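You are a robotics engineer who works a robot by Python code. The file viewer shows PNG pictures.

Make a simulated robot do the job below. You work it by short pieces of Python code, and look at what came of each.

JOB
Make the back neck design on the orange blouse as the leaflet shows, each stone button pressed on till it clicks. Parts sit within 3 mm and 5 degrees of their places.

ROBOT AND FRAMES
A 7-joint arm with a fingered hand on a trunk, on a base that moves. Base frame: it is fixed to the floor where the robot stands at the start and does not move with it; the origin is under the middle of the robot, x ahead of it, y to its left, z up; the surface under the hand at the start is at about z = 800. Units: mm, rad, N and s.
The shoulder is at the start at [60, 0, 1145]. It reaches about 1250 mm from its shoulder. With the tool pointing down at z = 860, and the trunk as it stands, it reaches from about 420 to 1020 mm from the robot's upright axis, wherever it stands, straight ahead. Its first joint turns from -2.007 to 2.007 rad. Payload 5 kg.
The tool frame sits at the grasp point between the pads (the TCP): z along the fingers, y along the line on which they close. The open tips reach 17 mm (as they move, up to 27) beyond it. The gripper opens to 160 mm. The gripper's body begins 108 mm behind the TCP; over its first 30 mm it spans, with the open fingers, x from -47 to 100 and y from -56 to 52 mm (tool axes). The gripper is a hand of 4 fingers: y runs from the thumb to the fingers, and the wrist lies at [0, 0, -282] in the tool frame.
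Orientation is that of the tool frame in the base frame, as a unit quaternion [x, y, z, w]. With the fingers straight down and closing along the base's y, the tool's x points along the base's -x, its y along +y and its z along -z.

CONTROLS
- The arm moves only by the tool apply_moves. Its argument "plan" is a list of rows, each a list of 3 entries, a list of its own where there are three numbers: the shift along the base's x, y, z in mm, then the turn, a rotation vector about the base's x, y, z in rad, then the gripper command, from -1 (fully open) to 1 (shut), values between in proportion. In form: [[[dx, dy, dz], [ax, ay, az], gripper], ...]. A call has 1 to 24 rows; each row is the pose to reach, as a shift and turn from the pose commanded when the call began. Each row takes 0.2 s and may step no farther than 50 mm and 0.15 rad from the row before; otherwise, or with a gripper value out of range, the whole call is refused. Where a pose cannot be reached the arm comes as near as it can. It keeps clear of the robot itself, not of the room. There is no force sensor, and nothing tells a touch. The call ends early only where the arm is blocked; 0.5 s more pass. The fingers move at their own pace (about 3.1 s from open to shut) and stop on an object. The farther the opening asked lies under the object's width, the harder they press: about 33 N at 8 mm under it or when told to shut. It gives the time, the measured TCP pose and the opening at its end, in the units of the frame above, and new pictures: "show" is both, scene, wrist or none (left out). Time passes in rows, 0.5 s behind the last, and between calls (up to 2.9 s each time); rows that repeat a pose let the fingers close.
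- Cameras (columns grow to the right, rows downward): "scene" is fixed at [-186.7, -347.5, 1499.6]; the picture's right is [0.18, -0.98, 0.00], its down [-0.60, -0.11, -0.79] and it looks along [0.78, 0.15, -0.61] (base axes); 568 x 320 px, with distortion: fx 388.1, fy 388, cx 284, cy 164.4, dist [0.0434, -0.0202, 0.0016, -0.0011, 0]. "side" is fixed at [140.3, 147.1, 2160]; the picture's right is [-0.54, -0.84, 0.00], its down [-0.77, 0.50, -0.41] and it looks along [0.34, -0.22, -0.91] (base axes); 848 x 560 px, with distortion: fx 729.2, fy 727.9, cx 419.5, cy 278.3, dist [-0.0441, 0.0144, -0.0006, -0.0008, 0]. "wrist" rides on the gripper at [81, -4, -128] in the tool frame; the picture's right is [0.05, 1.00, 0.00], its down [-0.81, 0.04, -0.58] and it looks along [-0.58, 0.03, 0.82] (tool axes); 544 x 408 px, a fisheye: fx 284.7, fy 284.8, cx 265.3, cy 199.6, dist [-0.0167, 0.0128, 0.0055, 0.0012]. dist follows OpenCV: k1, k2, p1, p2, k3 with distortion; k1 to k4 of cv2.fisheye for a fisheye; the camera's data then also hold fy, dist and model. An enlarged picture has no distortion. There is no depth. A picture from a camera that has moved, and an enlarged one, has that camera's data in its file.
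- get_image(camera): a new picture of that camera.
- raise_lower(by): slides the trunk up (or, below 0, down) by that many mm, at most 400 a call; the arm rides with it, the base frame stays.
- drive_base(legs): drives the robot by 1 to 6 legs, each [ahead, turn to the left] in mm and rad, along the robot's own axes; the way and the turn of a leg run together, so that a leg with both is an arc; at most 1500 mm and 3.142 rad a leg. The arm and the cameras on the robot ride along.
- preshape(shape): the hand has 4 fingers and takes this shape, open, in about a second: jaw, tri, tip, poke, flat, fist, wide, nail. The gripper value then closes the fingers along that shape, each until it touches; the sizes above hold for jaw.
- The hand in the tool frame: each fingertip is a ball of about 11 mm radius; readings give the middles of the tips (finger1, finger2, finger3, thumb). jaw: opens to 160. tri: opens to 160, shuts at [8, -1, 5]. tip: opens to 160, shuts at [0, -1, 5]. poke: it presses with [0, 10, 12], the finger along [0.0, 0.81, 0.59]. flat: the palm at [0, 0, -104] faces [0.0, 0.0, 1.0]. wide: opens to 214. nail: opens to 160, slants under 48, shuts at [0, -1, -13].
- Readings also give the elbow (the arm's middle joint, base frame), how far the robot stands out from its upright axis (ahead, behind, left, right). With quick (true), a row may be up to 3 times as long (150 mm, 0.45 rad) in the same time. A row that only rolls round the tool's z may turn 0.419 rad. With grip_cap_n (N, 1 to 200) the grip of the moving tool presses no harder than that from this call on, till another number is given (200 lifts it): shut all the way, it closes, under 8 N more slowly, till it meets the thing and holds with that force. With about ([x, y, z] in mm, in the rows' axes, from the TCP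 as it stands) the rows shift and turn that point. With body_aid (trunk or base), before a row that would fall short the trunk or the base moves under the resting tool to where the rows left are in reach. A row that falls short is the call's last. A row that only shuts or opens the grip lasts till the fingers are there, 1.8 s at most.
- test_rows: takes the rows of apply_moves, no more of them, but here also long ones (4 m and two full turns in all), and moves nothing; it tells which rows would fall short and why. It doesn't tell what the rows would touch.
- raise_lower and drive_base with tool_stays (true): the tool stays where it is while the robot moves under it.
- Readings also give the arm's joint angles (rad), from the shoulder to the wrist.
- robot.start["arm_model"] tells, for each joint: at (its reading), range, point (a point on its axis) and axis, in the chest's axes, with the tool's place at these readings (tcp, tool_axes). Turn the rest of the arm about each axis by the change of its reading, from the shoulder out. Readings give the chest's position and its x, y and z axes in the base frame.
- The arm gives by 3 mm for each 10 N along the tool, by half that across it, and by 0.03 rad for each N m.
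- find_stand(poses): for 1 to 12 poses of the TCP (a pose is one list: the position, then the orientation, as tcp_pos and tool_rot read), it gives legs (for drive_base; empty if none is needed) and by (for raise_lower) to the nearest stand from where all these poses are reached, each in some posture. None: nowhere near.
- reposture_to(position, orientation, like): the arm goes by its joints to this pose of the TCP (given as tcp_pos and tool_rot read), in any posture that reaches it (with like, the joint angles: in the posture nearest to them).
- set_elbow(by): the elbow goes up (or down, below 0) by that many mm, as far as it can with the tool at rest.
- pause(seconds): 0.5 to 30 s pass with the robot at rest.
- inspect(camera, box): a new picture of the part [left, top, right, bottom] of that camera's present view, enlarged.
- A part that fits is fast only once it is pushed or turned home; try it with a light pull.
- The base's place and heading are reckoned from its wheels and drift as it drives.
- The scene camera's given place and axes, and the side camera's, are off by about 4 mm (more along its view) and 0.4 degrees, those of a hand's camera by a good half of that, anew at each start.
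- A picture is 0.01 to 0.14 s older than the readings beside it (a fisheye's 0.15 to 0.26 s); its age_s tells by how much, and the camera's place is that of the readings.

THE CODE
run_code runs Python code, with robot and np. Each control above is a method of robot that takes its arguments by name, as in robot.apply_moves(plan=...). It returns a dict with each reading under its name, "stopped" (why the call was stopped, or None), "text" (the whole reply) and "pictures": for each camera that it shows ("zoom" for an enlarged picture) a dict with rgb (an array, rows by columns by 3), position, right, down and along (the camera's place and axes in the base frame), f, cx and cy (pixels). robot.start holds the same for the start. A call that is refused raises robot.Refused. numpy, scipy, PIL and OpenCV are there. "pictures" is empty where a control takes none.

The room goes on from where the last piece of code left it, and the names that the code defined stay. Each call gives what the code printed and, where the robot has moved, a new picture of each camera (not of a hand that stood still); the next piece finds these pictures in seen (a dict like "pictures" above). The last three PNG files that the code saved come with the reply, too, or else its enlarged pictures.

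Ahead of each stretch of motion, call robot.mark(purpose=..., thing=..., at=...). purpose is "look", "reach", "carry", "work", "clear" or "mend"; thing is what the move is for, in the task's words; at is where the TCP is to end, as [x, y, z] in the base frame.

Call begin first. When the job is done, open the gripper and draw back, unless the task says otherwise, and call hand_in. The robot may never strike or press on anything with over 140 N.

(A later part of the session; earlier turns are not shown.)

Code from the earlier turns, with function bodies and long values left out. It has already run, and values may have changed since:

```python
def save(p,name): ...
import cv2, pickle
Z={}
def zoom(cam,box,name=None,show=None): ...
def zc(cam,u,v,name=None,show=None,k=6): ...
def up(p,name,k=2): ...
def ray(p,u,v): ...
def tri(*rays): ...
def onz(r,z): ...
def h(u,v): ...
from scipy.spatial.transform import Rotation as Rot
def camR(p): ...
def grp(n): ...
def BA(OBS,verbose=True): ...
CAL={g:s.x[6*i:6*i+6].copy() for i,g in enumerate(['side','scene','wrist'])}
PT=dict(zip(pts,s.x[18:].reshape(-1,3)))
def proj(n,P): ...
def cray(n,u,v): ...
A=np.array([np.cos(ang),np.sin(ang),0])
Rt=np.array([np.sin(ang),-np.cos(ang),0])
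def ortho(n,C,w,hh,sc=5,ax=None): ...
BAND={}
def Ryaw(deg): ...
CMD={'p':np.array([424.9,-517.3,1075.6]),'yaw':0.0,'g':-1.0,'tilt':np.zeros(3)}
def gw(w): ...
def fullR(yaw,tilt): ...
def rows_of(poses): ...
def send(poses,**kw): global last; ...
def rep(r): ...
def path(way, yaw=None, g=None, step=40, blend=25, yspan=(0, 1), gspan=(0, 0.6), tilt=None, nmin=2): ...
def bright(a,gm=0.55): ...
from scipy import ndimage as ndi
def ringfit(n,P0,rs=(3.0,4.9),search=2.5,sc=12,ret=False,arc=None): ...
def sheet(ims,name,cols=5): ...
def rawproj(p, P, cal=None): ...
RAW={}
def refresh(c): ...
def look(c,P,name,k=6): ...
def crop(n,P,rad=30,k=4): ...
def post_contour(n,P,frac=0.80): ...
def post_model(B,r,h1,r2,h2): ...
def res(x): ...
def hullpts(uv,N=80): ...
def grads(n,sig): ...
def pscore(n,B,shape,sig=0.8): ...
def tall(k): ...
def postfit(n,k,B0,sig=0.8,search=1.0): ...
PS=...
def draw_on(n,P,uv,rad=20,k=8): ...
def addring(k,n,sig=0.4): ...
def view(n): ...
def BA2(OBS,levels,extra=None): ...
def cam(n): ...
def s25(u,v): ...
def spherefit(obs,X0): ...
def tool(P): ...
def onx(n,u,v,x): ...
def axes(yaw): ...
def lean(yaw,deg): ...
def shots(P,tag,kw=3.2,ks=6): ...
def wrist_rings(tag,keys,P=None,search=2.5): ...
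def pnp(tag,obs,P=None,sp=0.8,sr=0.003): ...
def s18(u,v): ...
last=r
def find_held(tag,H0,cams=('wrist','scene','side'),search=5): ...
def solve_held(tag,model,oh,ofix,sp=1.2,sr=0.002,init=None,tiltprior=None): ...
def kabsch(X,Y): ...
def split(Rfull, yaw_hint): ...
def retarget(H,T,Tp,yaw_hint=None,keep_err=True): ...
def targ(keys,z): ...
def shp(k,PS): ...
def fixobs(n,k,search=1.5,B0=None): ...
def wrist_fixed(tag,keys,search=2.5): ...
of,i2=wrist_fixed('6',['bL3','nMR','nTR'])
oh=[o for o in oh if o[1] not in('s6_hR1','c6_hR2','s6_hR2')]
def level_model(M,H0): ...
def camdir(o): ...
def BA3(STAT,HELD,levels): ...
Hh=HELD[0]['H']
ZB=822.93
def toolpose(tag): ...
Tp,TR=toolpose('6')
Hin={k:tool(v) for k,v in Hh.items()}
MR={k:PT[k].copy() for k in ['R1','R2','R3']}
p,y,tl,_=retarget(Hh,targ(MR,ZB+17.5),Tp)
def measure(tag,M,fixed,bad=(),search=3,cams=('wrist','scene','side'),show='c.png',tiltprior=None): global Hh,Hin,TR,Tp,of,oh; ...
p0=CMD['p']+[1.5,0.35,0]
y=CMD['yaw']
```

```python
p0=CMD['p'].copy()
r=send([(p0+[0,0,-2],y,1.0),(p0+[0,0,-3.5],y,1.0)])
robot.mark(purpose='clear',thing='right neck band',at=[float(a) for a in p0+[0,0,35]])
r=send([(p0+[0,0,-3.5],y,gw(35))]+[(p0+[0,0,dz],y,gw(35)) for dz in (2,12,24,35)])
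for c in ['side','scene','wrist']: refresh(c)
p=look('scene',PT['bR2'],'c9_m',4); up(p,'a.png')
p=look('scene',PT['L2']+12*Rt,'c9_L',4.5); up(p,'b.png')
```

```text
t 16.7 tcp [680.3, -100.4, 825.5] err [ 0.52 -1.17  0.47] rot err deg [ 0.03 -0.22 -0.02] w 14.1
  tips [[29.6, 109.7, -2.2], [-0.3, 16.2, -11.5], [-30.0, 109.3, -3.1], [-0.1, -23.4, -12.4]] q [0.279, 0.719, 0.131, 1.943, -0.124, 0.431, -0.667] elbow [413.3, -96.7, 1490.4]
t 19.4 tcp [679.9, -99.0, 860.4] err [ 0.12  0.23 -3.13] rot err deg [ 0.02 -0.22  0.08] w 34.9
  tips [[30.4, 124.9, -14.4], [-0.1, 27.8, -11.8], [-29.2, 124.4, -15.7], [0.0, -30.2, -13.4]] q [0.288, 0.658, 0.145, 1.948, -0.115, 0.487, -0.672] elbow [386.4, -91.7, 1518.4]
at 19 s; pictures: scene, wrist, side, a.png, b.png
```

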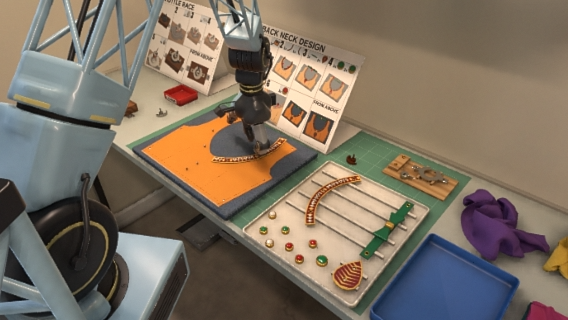

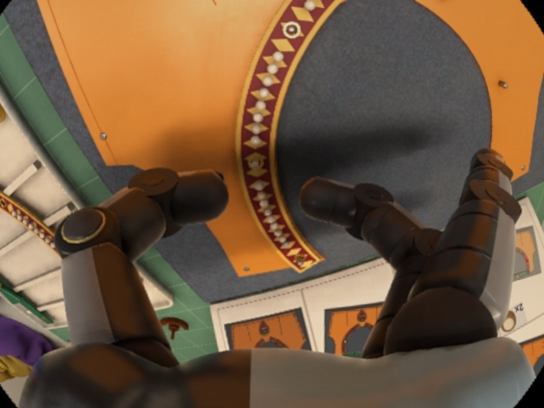

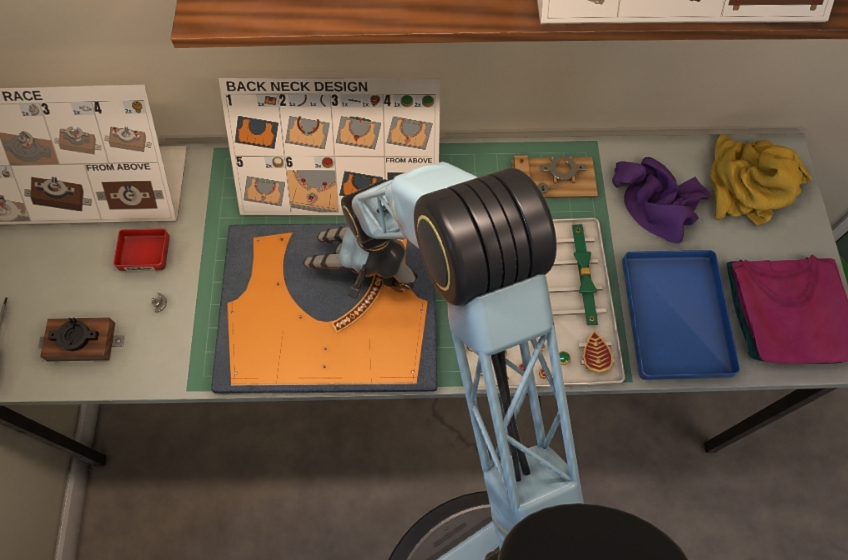

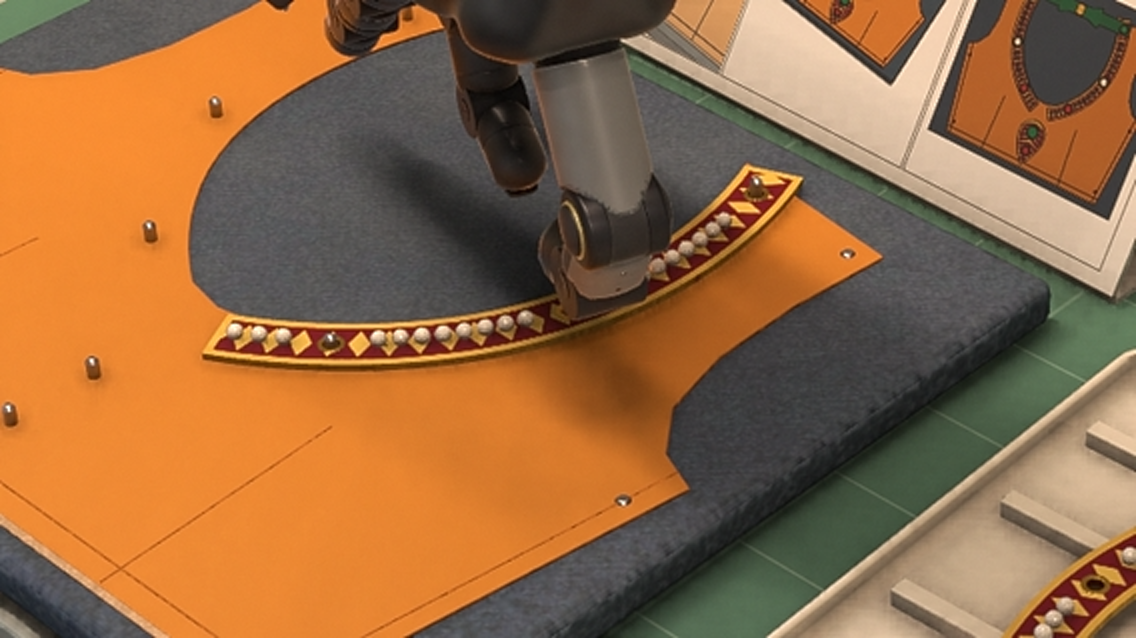

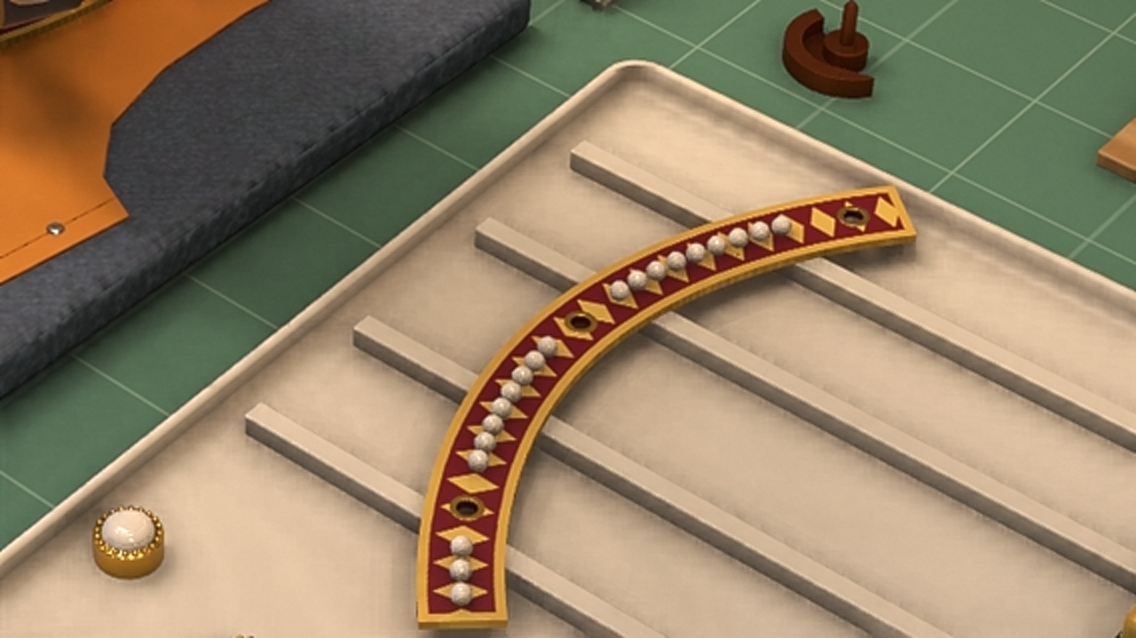

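```python
Lold={k:PT[k].copy() for k in ['L1','L2','L3']}
Lnew={}
for k,(u,v) in {'L1':(853,216),'L2':(580,322),'L3':(467,508)}.items():
    X=onz(cray('c9_L',*h(u,v)),814.3); look('scene',X,'c9_'+k); Lnew[k],_,_=ringfit('c9_'+k,X,search=1.5); print(k,Lnew[k],Lnew[k]-Lold[k])
RL,tL=kabsch(list(Lold.values()),list(Lnew.values())); dyaw=np.degrees(RL.as_rotvec()[2]); print(dyaw)
midL=RL.apply(np.r_[BAND['L']['mid']+[-0.45,0.4],814.3])+tL; print(midL)
yawL=-30+dyaw; fw,ty=axes(yawL)
def rel(P): d=np.array(P)-midL; return np.array([d@fw,d@ty,P[2]])
for u,v in [(470,15),(150,235),(0,330)]: print('board top edge',rel(onz(cray('c9_L',*h(u,v)),822)))
for u,v in [(528,30),(250,210),(0,395)]: print('board bottom edge',rel(onz(cray('c9_L',*h(u,v)),802)))
for u,v in [(560,108),(300,317)]: print('rim',[rel(onz(cray('c9_L',*h(u,v)),z)) for z in (808,812)])
for u,v in [(700,345),(690,333),(650,490),(650,472)]: print('rib',rel(onz(cray('c9_L',*h(u,v)),811)))
print('rib ends',[rel(onz(cray('c9_L',*h(u,v)),811)) for u,v in [(476,231),(490,218),(353,330),(368,317)]])
def heightof(n,top,bot,ztop):
    P=onz(cray(n,*top),ztop); o,d=cray(n,*bot); t=((P-o)[:2]@d[:2])/(d[:2]@d[:2]); return (o+t*d)[2]
print('tray floor',heightof('c9_L',h(353,330),h(353,346),811),heightof('c9_L',h(246,416),h(246,432),811))
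```

```text
L1 [ 640.83 -385.82  814.3 ] [ -7.19 -12.99   0.03]
L2 [ 577.39 -308.25  814.3 ] [ -6.96 -13.11   0.01]
L3 [ 494.43 -284.95  814.3 ] [ -6.81 -13.06   0.03]
-0.05428674068658165
[ 571.93 -304.86  814.31]
board top edge [ 98.35 111.47 822.  ]
board top edge [-53.02 117.61 822.  ]
board top edge [-113.6   122.61  822.  ]
board bottom edge [126.14 107.2  802.  ]
board bottom edge [ -6.16 117.57 802.  ]
board bottom edge [-118.77  118.91  802.  ]
rim [array([ 92.41,  69.69, 808.  ]), array([ 88.15,  66.86, 812.  ])]
rim [array([-40.15,  69.19, 808.  ]), array([-43.64,  66.36, 812.  ])]
rib [ 24.2  -31.09 811.  ]
rib [ 26.68 -25.82 811.  ]
rib [-35.38 -54.82 811.  ]
rib [-29.43 -50.65 811.  ]
rib ends [array([ 22.92,  51.06, 811.  ]), array([ 30.68,  51.53, 811.  ]), array([-37.05,  51.35, 811.  ]), array([-29.63,  51.57, 811.  ])]
tray floor 804.6024500289698 804.6488898754274
at 19 s; pictures: 190_zoom.png, 191_zoom.png, 192_zoom.png
```

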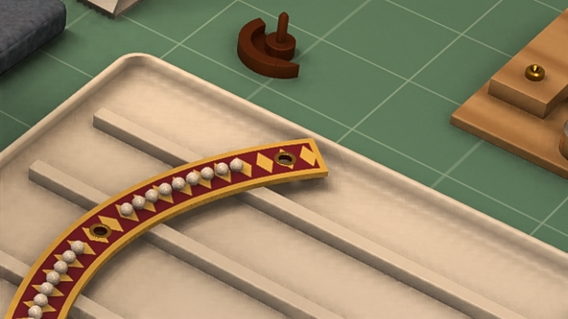

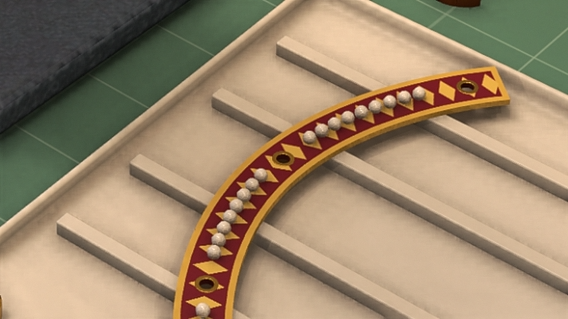

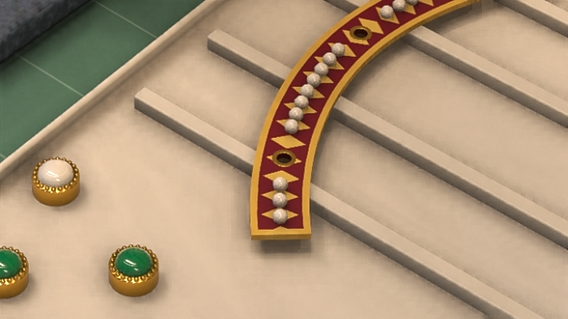

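```python
PT.update({k+'n':v for k,v in Lnew.items()})
yawL=-210.0; fw,ty=axes(yawL)
g0=np.r_[midL[:2],812.0]+3.0*ty
robot.mark(purpose='reach',thing='left neck band',at=[float(a) for a in g0])
P=path([np.r_[(CMD['p'][:2]+g0[:2])/2,885],g0+[0,0,55],g0+[0,0,22]],yaw=yawL,tilt=lean(yawL,3.5),step=30,yspan=(0,.97),blend=40)
print(len(P))
t=robot.test_rows(plan=rows_of(P[::2]+[P[-1]])); print(t['text'])
```

```text
22
every row is in reach
fingertips at the last pose, as now bent (base frame): [[534.0, -430.0, 856.0], [557.0, -332.0, 847.0], [482.0, -400.0, 856.0], [586.0, -281.0, 845.0]]
at 19 s; pictures: scene, wrist, side
```

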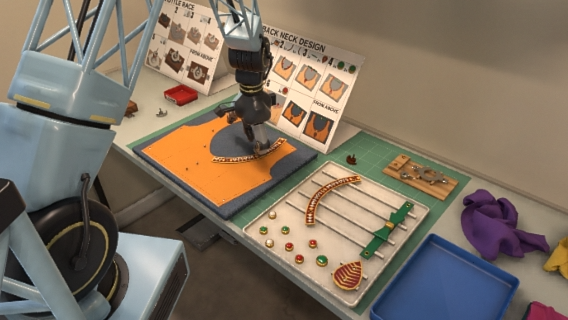

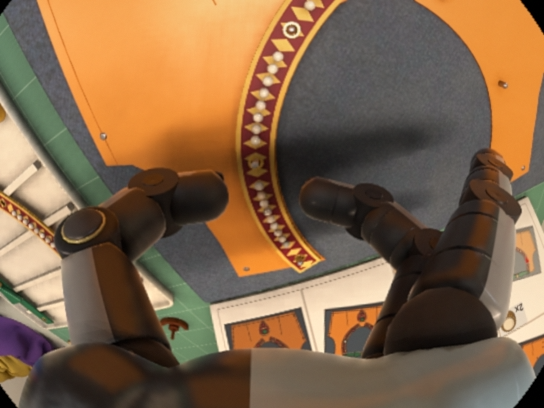

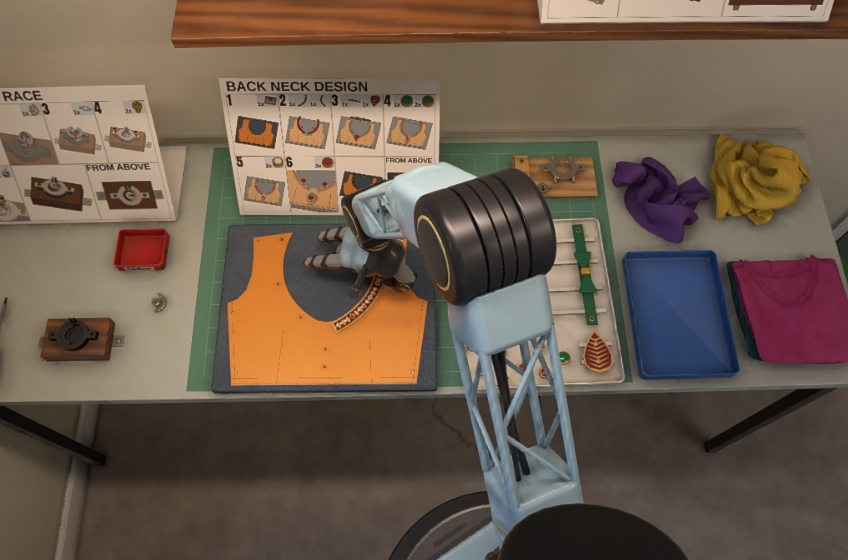

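```python
zoom('scene',[225,20,375,160],'c_leaflet'); Z['c_leaflet']['rgb']=Z['c_leaflet']['rgb']
def rawray(c,u,v):
    p=RAW[c]; K=np.array([[p['f'],0,p['cx']],[0,p['fy'],p['cy']],[0,0,1]]); q=cv2.undistortPoints(np.array([[[u,v]]],float),K,np.array(p['dist'])).ravel()
    R=camR(p); cc=CAL[c]; d=R@Rot.from_rotvec(cc[3:]).apply([q[0],q[1],1]); return np.array(p['position'])+R@cc[:3],d/np.linalg.norm(d)
BR=tri(rawray('side',438,215),rawray('scene',325,154))[0]; TRr=tri(rawray('side',439.5,79.5),rawray('scene',366,57))[0]; TL=tri(rawray('side',219,78.5),rawray('scene',262,23))[0]
print(BR,TRr,TL,[ (round(X@A),round(X@Rt),round(X[2])) for X in (BR,TRr,TL)])
nl=np.cross(TRr-BR,TL-TRr); nl/=np.linalg.norm(nl); nl*=-np.sign(nl@A); print(nl)
def hand_pts(p,yaw,tilt):
    pts=np.array([[41,135,-12],[-41,135,-12],[41,108,14],[-41,108,14],[13,-106,-40],[-13,-106,-40],[100,20,-115],[100,-25,-115],[50,60,-110],[-50,60,-110],[50,-60,-110],[-50,-60,-110]])
    return p+fullR(yaw,tilt).apply(pts)
def leaflet_gap(P):
    out=[]
    for q in P:
        W=hand_pts(q[0],q[1],q[3] if len(q)>3 else CMD['tilt']); d=(W-BR)@nl; side=(W-BR)@Rt
        out.append(np.where(side>0,np.hypot(np.maximum(d,0),side),d).min())
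    return np.round(out)
print(leaflet_gap(P))
```

```text
[ 750.6  -297.35  806.37] [ 880.43 -381.   1060.16] [1106.97  -30.15 1062.43] [(793, -153, 806), (947, -152, 1060), (950, -569, 1062)]
[-0.72  0.46  0.52]
[ 96.  90.  82.  74.  68.  63.  62.  62.  65.  63.  59.  62.  77.  96. 119. 144. 144. 147. 141. 137. 135. 133.]
at 19 s; pictures: 195_zoom.png
```

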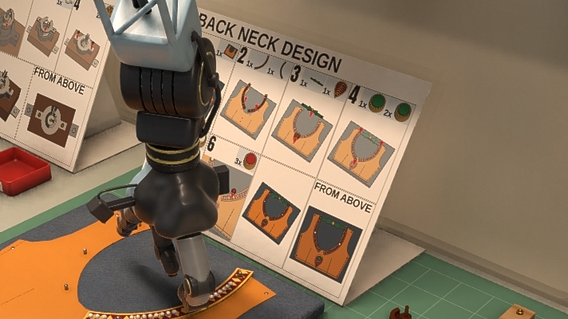

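```python
P=P+[(g0+[0,0,dz],yawL,gw(35),lean(yawL,3.5)) for dz in (8,0)]
# keep the descent flowing: replace the eased stop at +22 by a steady approach
P=path([np.r_[(CMD['p'][:2]+g0[:2])/2,885],g0+[0,0,60],g0],yaw=yawL,tilt=lean(yawL,3.5),step=30,yspan=(0,.88),blend=35)
print(len(P),[ (round(q[0][2]),round(q[1])) for q in P])
r=send(P)
shots(g0,'10',ks=4.5)
o10,ims=wrist_rings('10',['L1n','L2n','L3n'],search=4); sheet(ims,'c.png',3)
Tp,TR=pnp('10',o10,sp=1.5); print(Tp,Tp-CMD['p'],'band mid in tool',tool(midL))
```

```text
24 [(864, -59), (866, -64), (868, -72), (871, -80), (873, -88), (875, -96), (878, -104), (880, -112), (881, -120), (882, -128), (883, -136), (882, -143), (881, -151), (880, -159), (878, -167), (877, -175), (875, -183), (871, -191), (862, -199), (851, -207), (838, -210), (825, -210), (816, -210), (812, -210)]
t 24.7 tcp [571.6, -309.1, 809.9] err [ 1.17 -1.64 -2.1 ] rot err deg [-0.13  0.17  0.2 ] w 34.9
  tips [[30.4, 124.9, -14.4], [-0.1, 27.8, -11.8], [-29.2, 124.4, -15.7], [0.0, -30.2, -13.4]] q [0.11, 0.794, -0.504, 1.984, 0.62, 0.515, 1.058] elbow [436.8, -62.3, 1468.3]
L1n [-0.63  0.43  0.  ]; L2n [-0.41 -0.24  0.  ]; L3n [ 0.42 -0.5   0.  ]; 
pnp 10 TCP true-read [0.8  0.01 0.85] rot [-0.03  0.11 -0.09] res px [ 0.29  0.22 -0.73 -0.34  0.57  0.18]
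[ 572.4  -309.09  810.75] [ 1.97 -1.63 -1.25] band mid in tool [-2.53 -3.19 -3.77]
at 25 s; pictures: scene, wrist, side, a.png, b.png, c.png
```

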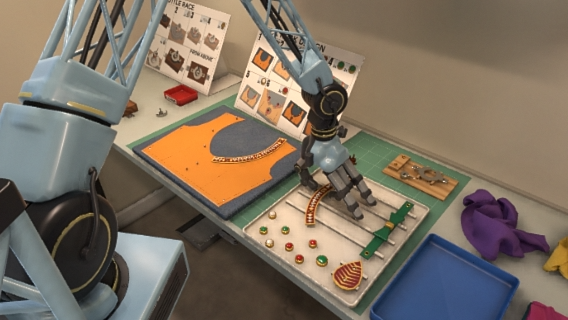

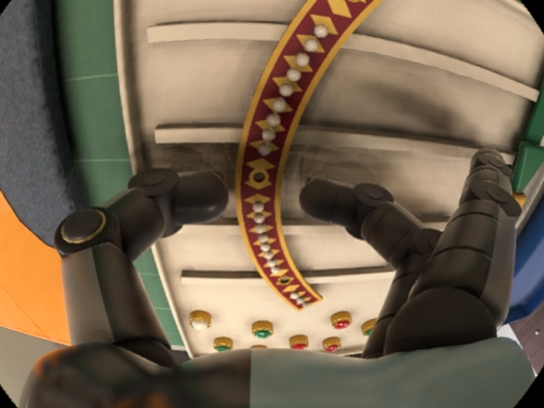

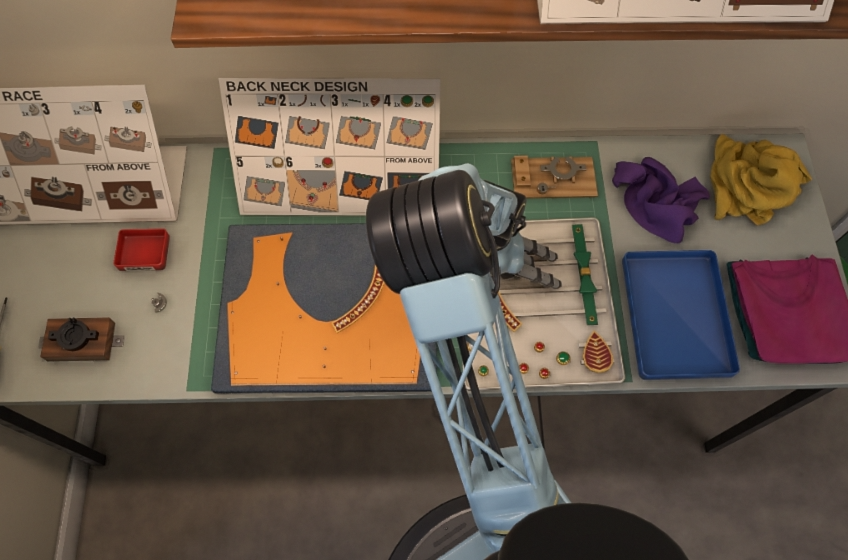

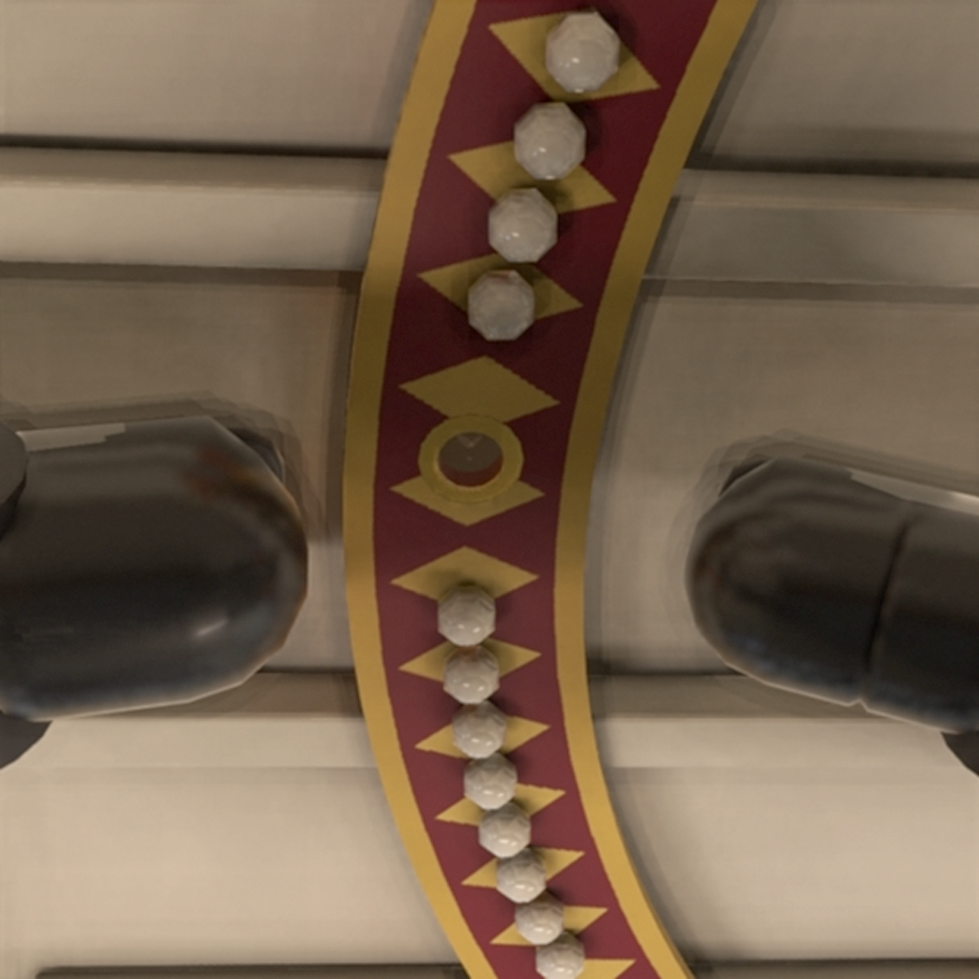

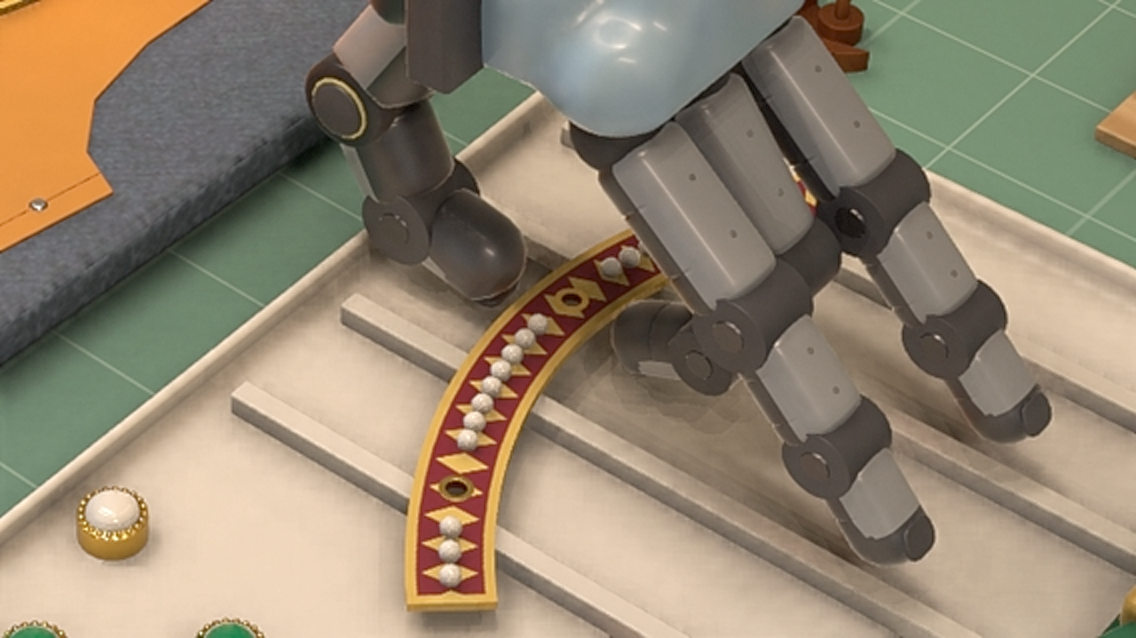

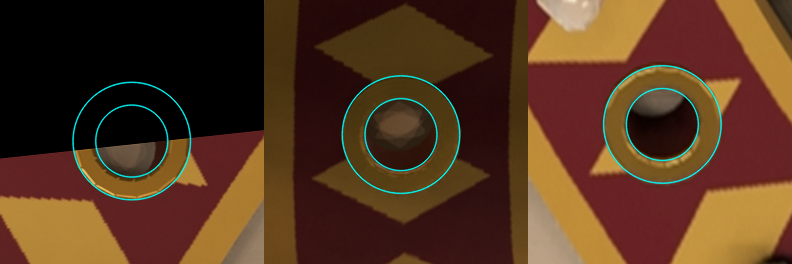

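```python
g1=CMD['p'].copy()
r=send([(g1,yawL,1.0),(g1,yawL,1.0)],grip_cap_n=3)
assert 10<r['grip_width']<19, r['grip_width']
ML={k:PT[k].copy() for k in ['L1','L2','L3']}
Hin={k:tool(PT[k+'n']) for k in ML}
robot.mark(purpose='carry',thing='left neck band',at=[777.,58.,826.])
r=send([(g1+[0,0,dz],yawL,1.0) for dz in (4,11,19,28,38,46,50)])
shots(CMD['p'],'11',kw=1.5,ks=4)
```

```text
t 26.5 tcp [570.8, -307.8, 810.7] err [ 0.37 -0.34 -1.3 ] rot err deg [-0.11 -0.19  0.1 ] w 14.4
  tips [[29.7, 112.6, -5.7], [-0.1, 16.6, -11.2], [-31.1, 113.4, -6.7], [-0.3, -22.8, -14.2]] q [0.11, 0.792, -0.504, 1.984, 0.62, 0.515, 1.058] elbow [438.0, -58.4, 1470.9]
t 28.1 tcp [569.9, -307.8, 861.0] err [-0.53 -0.34 -1.  ] rot err deg [-0.11 -0.19  0.1 ] w 15.0
  tips [[29.6, 109.4, -4.1], [0.4, 16.3, -11.9], [-29.7, 109.8, -4.0], [-0.3, -22.8, -14.2]] q [0.059, 0.717, -0.572, 1.993, 0.564, 0.59, 1.1] elbow [414.4, -46.1, 1497.8]
at 28 s; pictures: scene, wrist, side, a.png, b.png
```

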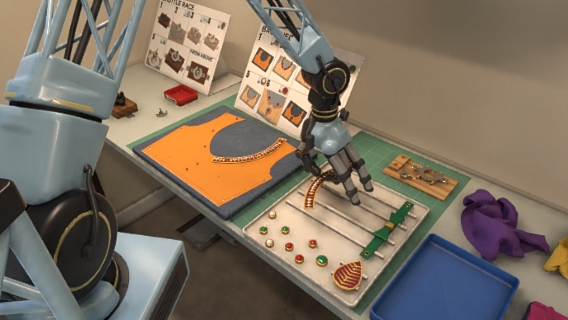

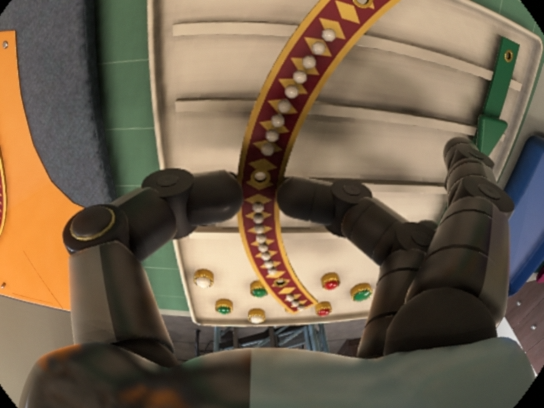

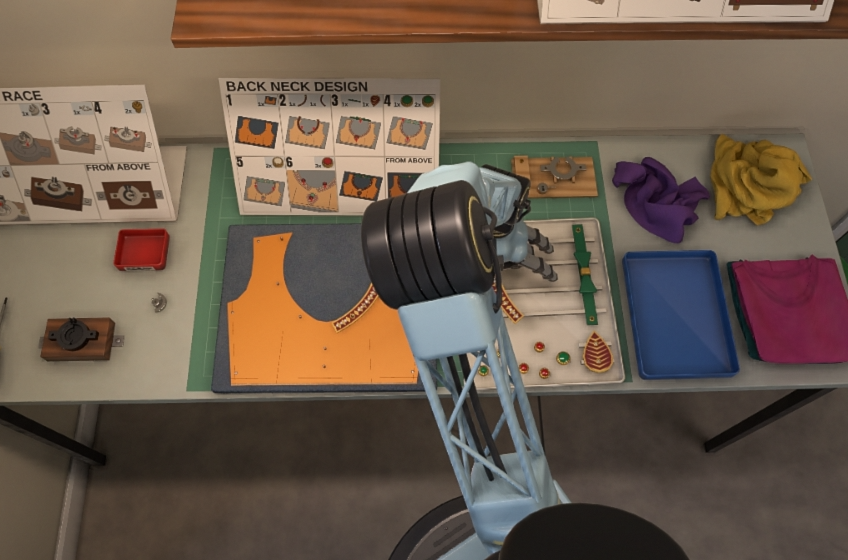

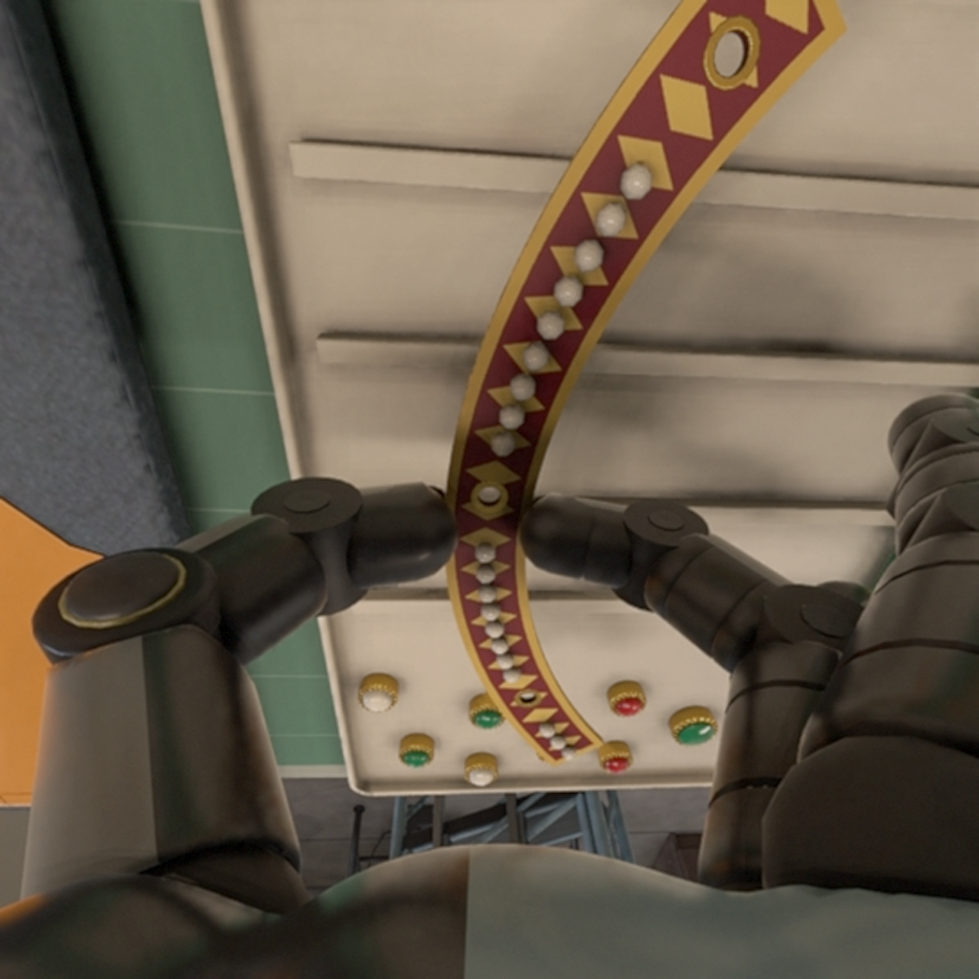

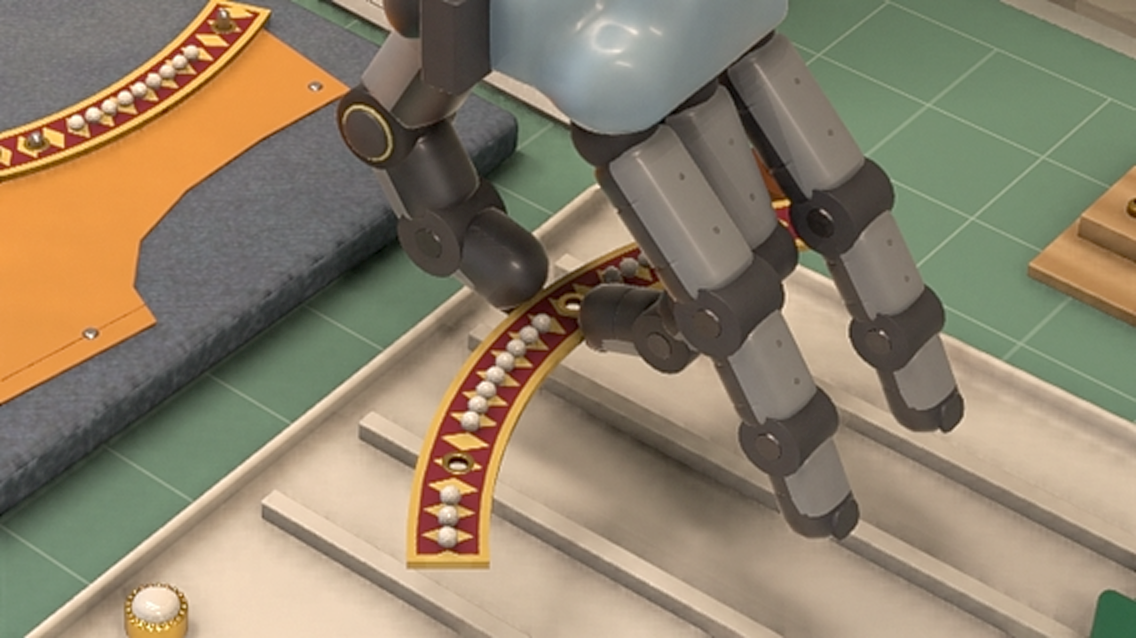

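```python
def ringfit(n,P0,rs=(3.0,4.9),search=2.5,sc=12):
    S_=2*(search+8.5); im,P=ortho(n,P0,S_,S_,sc); f=cv2.GaussianBlur(np.sqrt(im.astype(np.float32)),(0,0),1.5)
    valid=ndi.binary_erosion(im.max(-1)>0,iterations=6).astype(np.float32)[...,None]
    gx=cv2.Sobel(f,-1,1,0)*valid; gy=cv2.Sobel(f,-1,0,1)*valid; c0=(im.shape[0]-1)/2
    th=np.linspace(0,2*np.pi,72,endpoint=False); cs,sn=np.cos(th),np.sin(th)
    def score(dx,dy):
        t=0
        for r in rs:
            X=(c0+(dx[...,None]+r*cs)*sc).astype(np.float32).reshape(-1,72); Y=(c0+(dy[...,None]+r*sn)*sc).astype(np.float32).reshape(-1,72)
            g=cv2.remap(gx,X,Y,cv2.INTER_LINEAR)*cs[:,None]+cv2.remap(gy,X,Y,cv2.INTER_LINEAR)*sn[:,None]
            t=t+np.sqrt(np.linalg.norm(g,axis=-1)).mean(-1)
        return t.reshape(dx.shape)
    g=np.arange(-search,search+.01,.1 if search<6 else .15); dx,dy=np.meshgrid(g,g); S=score(dx,dy); i=np.unravel_index(S.argmax(),S.shape); bx,by=dx[i],dy[i]
    g=np.arange(-.16,.161,.02); dx,dy=np.meshgrid(bx+g,by+g); S=score(dx,dy); i=np.unravel_index(S.argmax(),S.shape); bx,by=dx[i],dy[i]
    Q=np.array(P0)+bx*Rt-by*A
    vis=ortho(n,Q,22,22,sc)[0]; c1=(vis.shape[0]-1)/2
    for r in rs: cv2.circle(vis,(int(c1*16),int(c1*16)),int(r*sc*16),(0,255,255),1,cv2.LINE_AA,4)
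    return Q,proj(n,Q),vis
measure('11',ML,['nMR','nTR'],bad=('sL1','sL2','cL1'),search=8)
```

```text
nMR [0.78 2.74]; nTR [2.61 0.82]; 
pnp 11 TCP true-read [-1.21  0.13 -2.21] rot [-0.08 -0.15  0.21] res px [ 0.21 -0.23 -0.31  0.34]
TCP true-read [-0.66  0.53 -0.42] rot [-0.68  0.18  0.32] part rot deg [-0.14  0.27 -2.46] sd [0.16 0.12 0.28] [0.53 0.26 0.08] 
 res [-0.06 -0.14 -0.04  0.07  0.79  0.2  -0.55  0.6   1.23  1.68 -0.48 -0.23  1.26 -0.64 -0.46  0.05]
L1 [ 636.94 -388.96  864.03] to post [-232.47 -398.15   41.11] in tool [99.23 37.72 -0.02]
L2 [ 576.44 -308.78  864.13] to post [-208.45 -372.32   41.21] in tool [ 7.04 -1.98 -3.66]
L3 [ 494.34 -282.19  864.46] to post [-204.3  -342.57   41.52] in tool [-77.48  15.45  -3.31]
TCP [ 569.24 -307.27  860.58] minus cmd [-1.19  0.19 -1.42]
at 28 s; pictures: c.png
```

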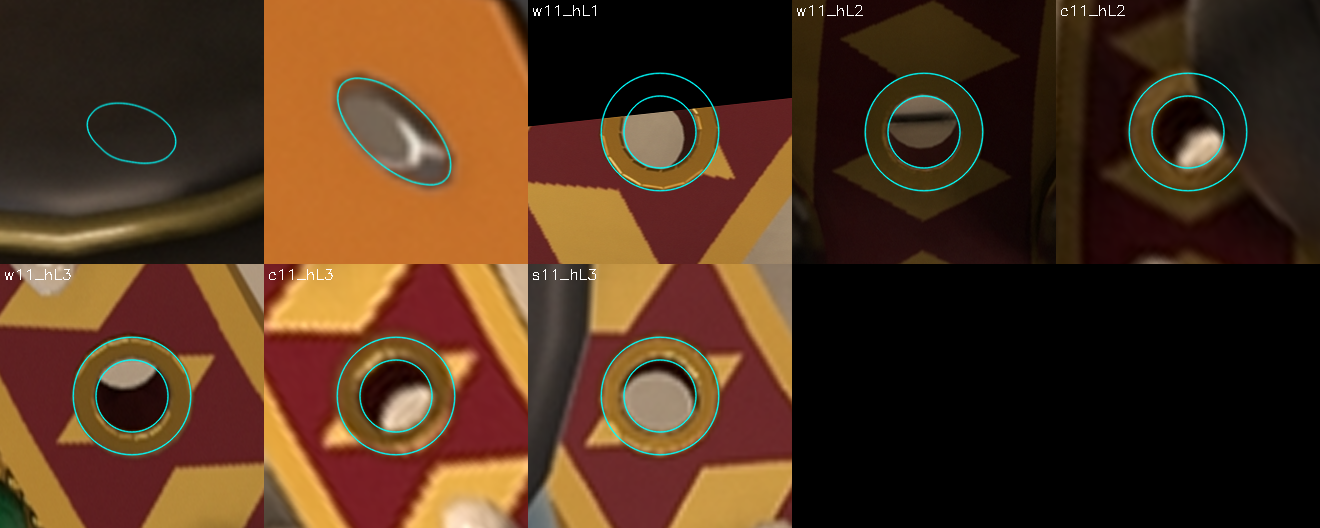

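```python
def look(c,P,name,k=6):
    u,v=rawproj(RAW[c],P,CAL[c])
    if c=='wrist':
        for kk in [k,4,3,2.4,1.9]:
            if kk>k: continue
            w=544/kk; l=min(max(u-w/2,0),544-w); t=min(max(v-w/2,0),408-w); p=zoom(c,[round(l),round(t),round(l+w),round(t+w)],name)
            q=proj(name,np.array(P)+np.array([[6,6,0],[-6,6,0],[6,-6,0],[-6,-6,0.]]))
            if q.min()>0 and q.max()<543: break
        return p
    return zc(c,u,v,name,k=k)
measure('11',ML,['nBR','nTR'],bad=('sL1','sL2','cL1'),search=3)
```

```text
nBR [-2.48  1.48]; nTR [2.61 0.82]; 
pnp 11 TCP true-read [-1.05  2.67 -3.03] rot [ 0.03  0.12 -0.22] res px [-0.22 -0.02  0.18  0.01]
TCP true-read [-0.45  0.82 -2.47] rot [0.03 0.18 0.  ] part rot deg [0.31 0.36 0.39] sd [0.37 0.25 0.44] [0.74 0.37 0.13] 
 res [ -0.37  -0.96  -0.08   0.03   5.22   0.22   2.23   0.13  -1.65  -0.97  -5.85   5.18 -14.61  -1.36   0.21   6.6 ]
L1 [ 636.94 -388.88  861.21] to post [-232.47 -398.08   38.29] in tool [99.34 37.45 -0.27]
L2 [ 576.65 -308.55  862.03] to post [-208.24 -372.09   39.11] in tool [ 7.03 -2.01 -3.63]
L3 [ 494.62 -281.76  862.7 ] to post [-204.02 -342.14   39.75] in tool [-77.44  15.66  -3.27]
TCP [ 569.45 -306.98  858.53] minus cmd [-0.98  0.48 -3.47]
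at 28 s; pictures: c.png
```

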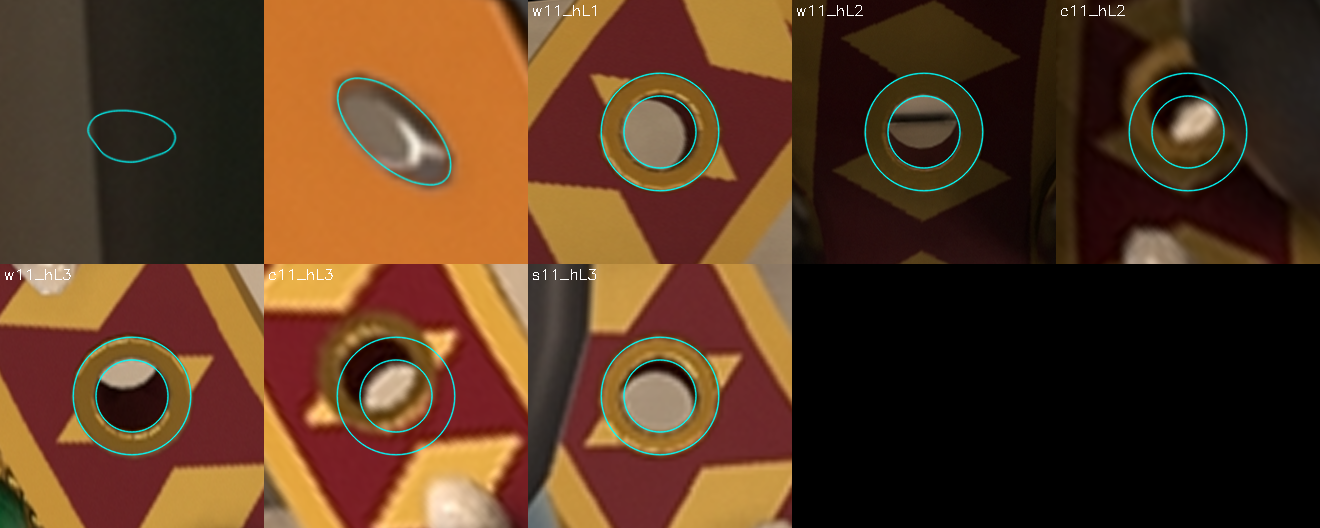

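```python
def wrist_fixed(tag,keys,search=3.0):
    out=[];ims=[]
    for k in keys:
        n='w%s_%s'%(tag,k); look('wrist',PT[k],n)
        if k.startswith('bow') or k.startswith('leaf') or k.startswith('e'):
            B,uv,im=ringfit(n,PT[k],search=search+1); ob=(k,n,*uv,.6); sc=9
        else:
            B,ob,im=fixobs(n,k,search); o,R=cam(n); pxmm=Z[n]['f']/((B-o)@R[:,2]); sc=pscore(n,B,shp(k,PS),max(.8,pxmm*.2))*np.sqrt(max(.8,pxmm*.2))
        ok=sc>2.0
        if ok: out.append(ob)
        else: cv2.line(im,(0,0),(263,263),(255,0,0),2)
        cv2.putText(im,k,(3,15),0,.5,(255,255,255),1); ims.append(im); print(k,(B-PT[k])[:2],round(float(sc),1),end='; ')
    print(); return out,ims
measure('11',ML,['nBR','nTR','bow_t'],bad=('sL1','sL2','cL1'),search=4)
```

```text
nBR [-1.97  0.97] 0.5; nTR [2.61 0.81] 4.6; bow_t [ 0.14 -2.01] 9.0; 
pnp 11 TCP true-read [-1.4   0.28 -1.61] rot [0.   0.03 0.11] res px [ 0.03  0.09 -0.05 -0.15]
TCP true-read [-1.01  0.53 -0.8 ] rot [0.1  0.44 0.11] part rot deg [ 1.33  0.18 -0.17] sd [0.13 0.11 0.19] [0.5  0.29 0.07] 
 res [-0.32 -0.84  0.26  0.36  0.84  1.03 -0.33  0.35 -0.19  0.78 -0.59 -0.31  0.68 -0.26 -0.77 -0.66]
L1 [ 636.44 -389.3   861.92] to post [-232.97 -398.49   38.99] in tool [99.37 37.68  0.31]
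L2 [ 576.24 -308.92  863.97] to post [-208.65 -372.46   41.04] in tool [ 7.18 -1.97 -3.93]
L3 [ 494.24 -282.05  864.84] to post [-204.4  -342.43   41.89] in tool [-77.34  15.45  -3.39]
TCP [ 568.89 -307.27  860.2 ] minus cmd [-1.54  0.19 -1.8 ]
at 28 s; pictures: c.png
```

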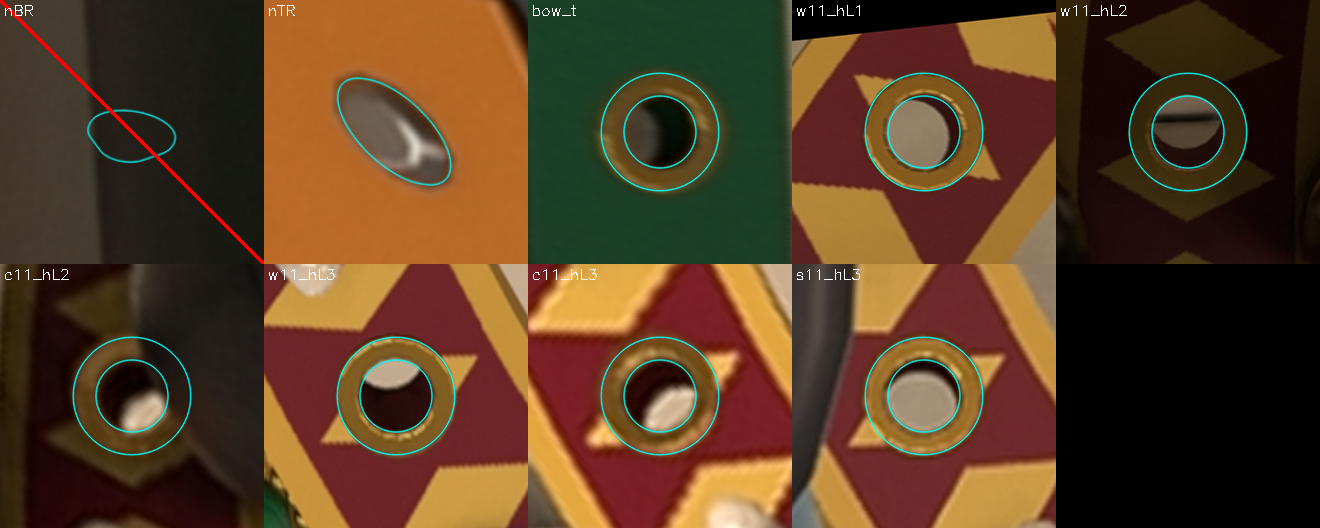

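```python
T=targ(ML,ZB+19); T['L1'][2]+=1.5
p,y,tl,_=retarget(Hh,T,Tp,keep_err=False); p=p+[0,0,1.2]; print(p,y,np.degrees(tl))
P=path([np.r_[(CMD['p'][:2]+p[:2])/2,878],p+[0,0,20],p],yaw=y,tilt=tl,step=36,yspan=(0,.9),blend=40); print(leaflet_gap(P))
r=send(P)
shots(CMD['p'],'12',kw=1.5,ks=3.5)
measure('12',ML,['nTL','nML','nBL','bC1','bC2'],bad=(),search=4)
```

```text
fit resid [0.08, 0.08, 0.08] move [208.62 369.7  -22.08] turn deg [-2.78 -0.2  20.35]
[777.51  62.43 839.32] -189.68267532663629 [-6.13 -0.09 -0.  ]
[142. 137. 137. 138. 134. 119. 114. 113. 111. 109. 107. 106. 104.  99.  94.]
t 31.5 tcp [777.8, 61.2, 837.6] err [ 0.29 -1.23 -1.72] rot err deg [ 0.03  0.03 -0.2 ] w 15.0
  tips [[29.6, 109.4, -4.1], [0.4, 16.3, -11.9], [-29.7, 109.8, -4.0], [-0.3, -22.8, -14.2]] q [-0.506, 0.918, -0.557, 1.627, 0.489, 0.754, 1.51] elbow [436.8, 184.2, 1420.6]
nTL [3. 3.] 0.0; nML [ 2.87 -2.7 ] 5.0; nBL [ 0.69 -2.15] 0.8; bC1 [ 6.93 -0.45] 3.3; bC2 [ 2.32 -0.7 ] 1.3; 
pnp 12 TCP true-read [-1.44  0.62  2.96] rot [-0.    0.13 -0.04] res px [-0.   -0.05 -0.    0.13]
TCP true-read [-1.49  0.68  3.09] rot [-0.08  0.07 -0.02] part rot deg [-4.46  0.01 -0.1 ] sd [0.14 0.19 0.23] [0.62 0.13 0.1 ] 
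 res [ 0.75  0.52 -4.75 -2.69  7.65 34.79 -1.76  0.06 14.19  3.   -3.15 -7.56  2.87 -0.08 -6.   13.02 -0.59 -6.59 -0.05 -0.63 -0.27  0.22]
L1 [864.84   7.57 847.93] to post [-4.57 -1.63 25.01] in tool [96.62 38.75 -1.4 ]
L2 [780.95  62.64 843.65] to post [-3.94 -0.9  20.73] in tool [ 4.49 -1.23 -3.03]
L3 [694.69  60.16 843.87] to post [-3.95 -0.22 20.92] in tool [-80.06  16.05  -2.94]
TCP [776.31  61.88 840.69] minus cmd [-1.19 -0.55  1.36]
at 31 s; pictures: scene, wrist, side, a.png, b.png, c.png
```

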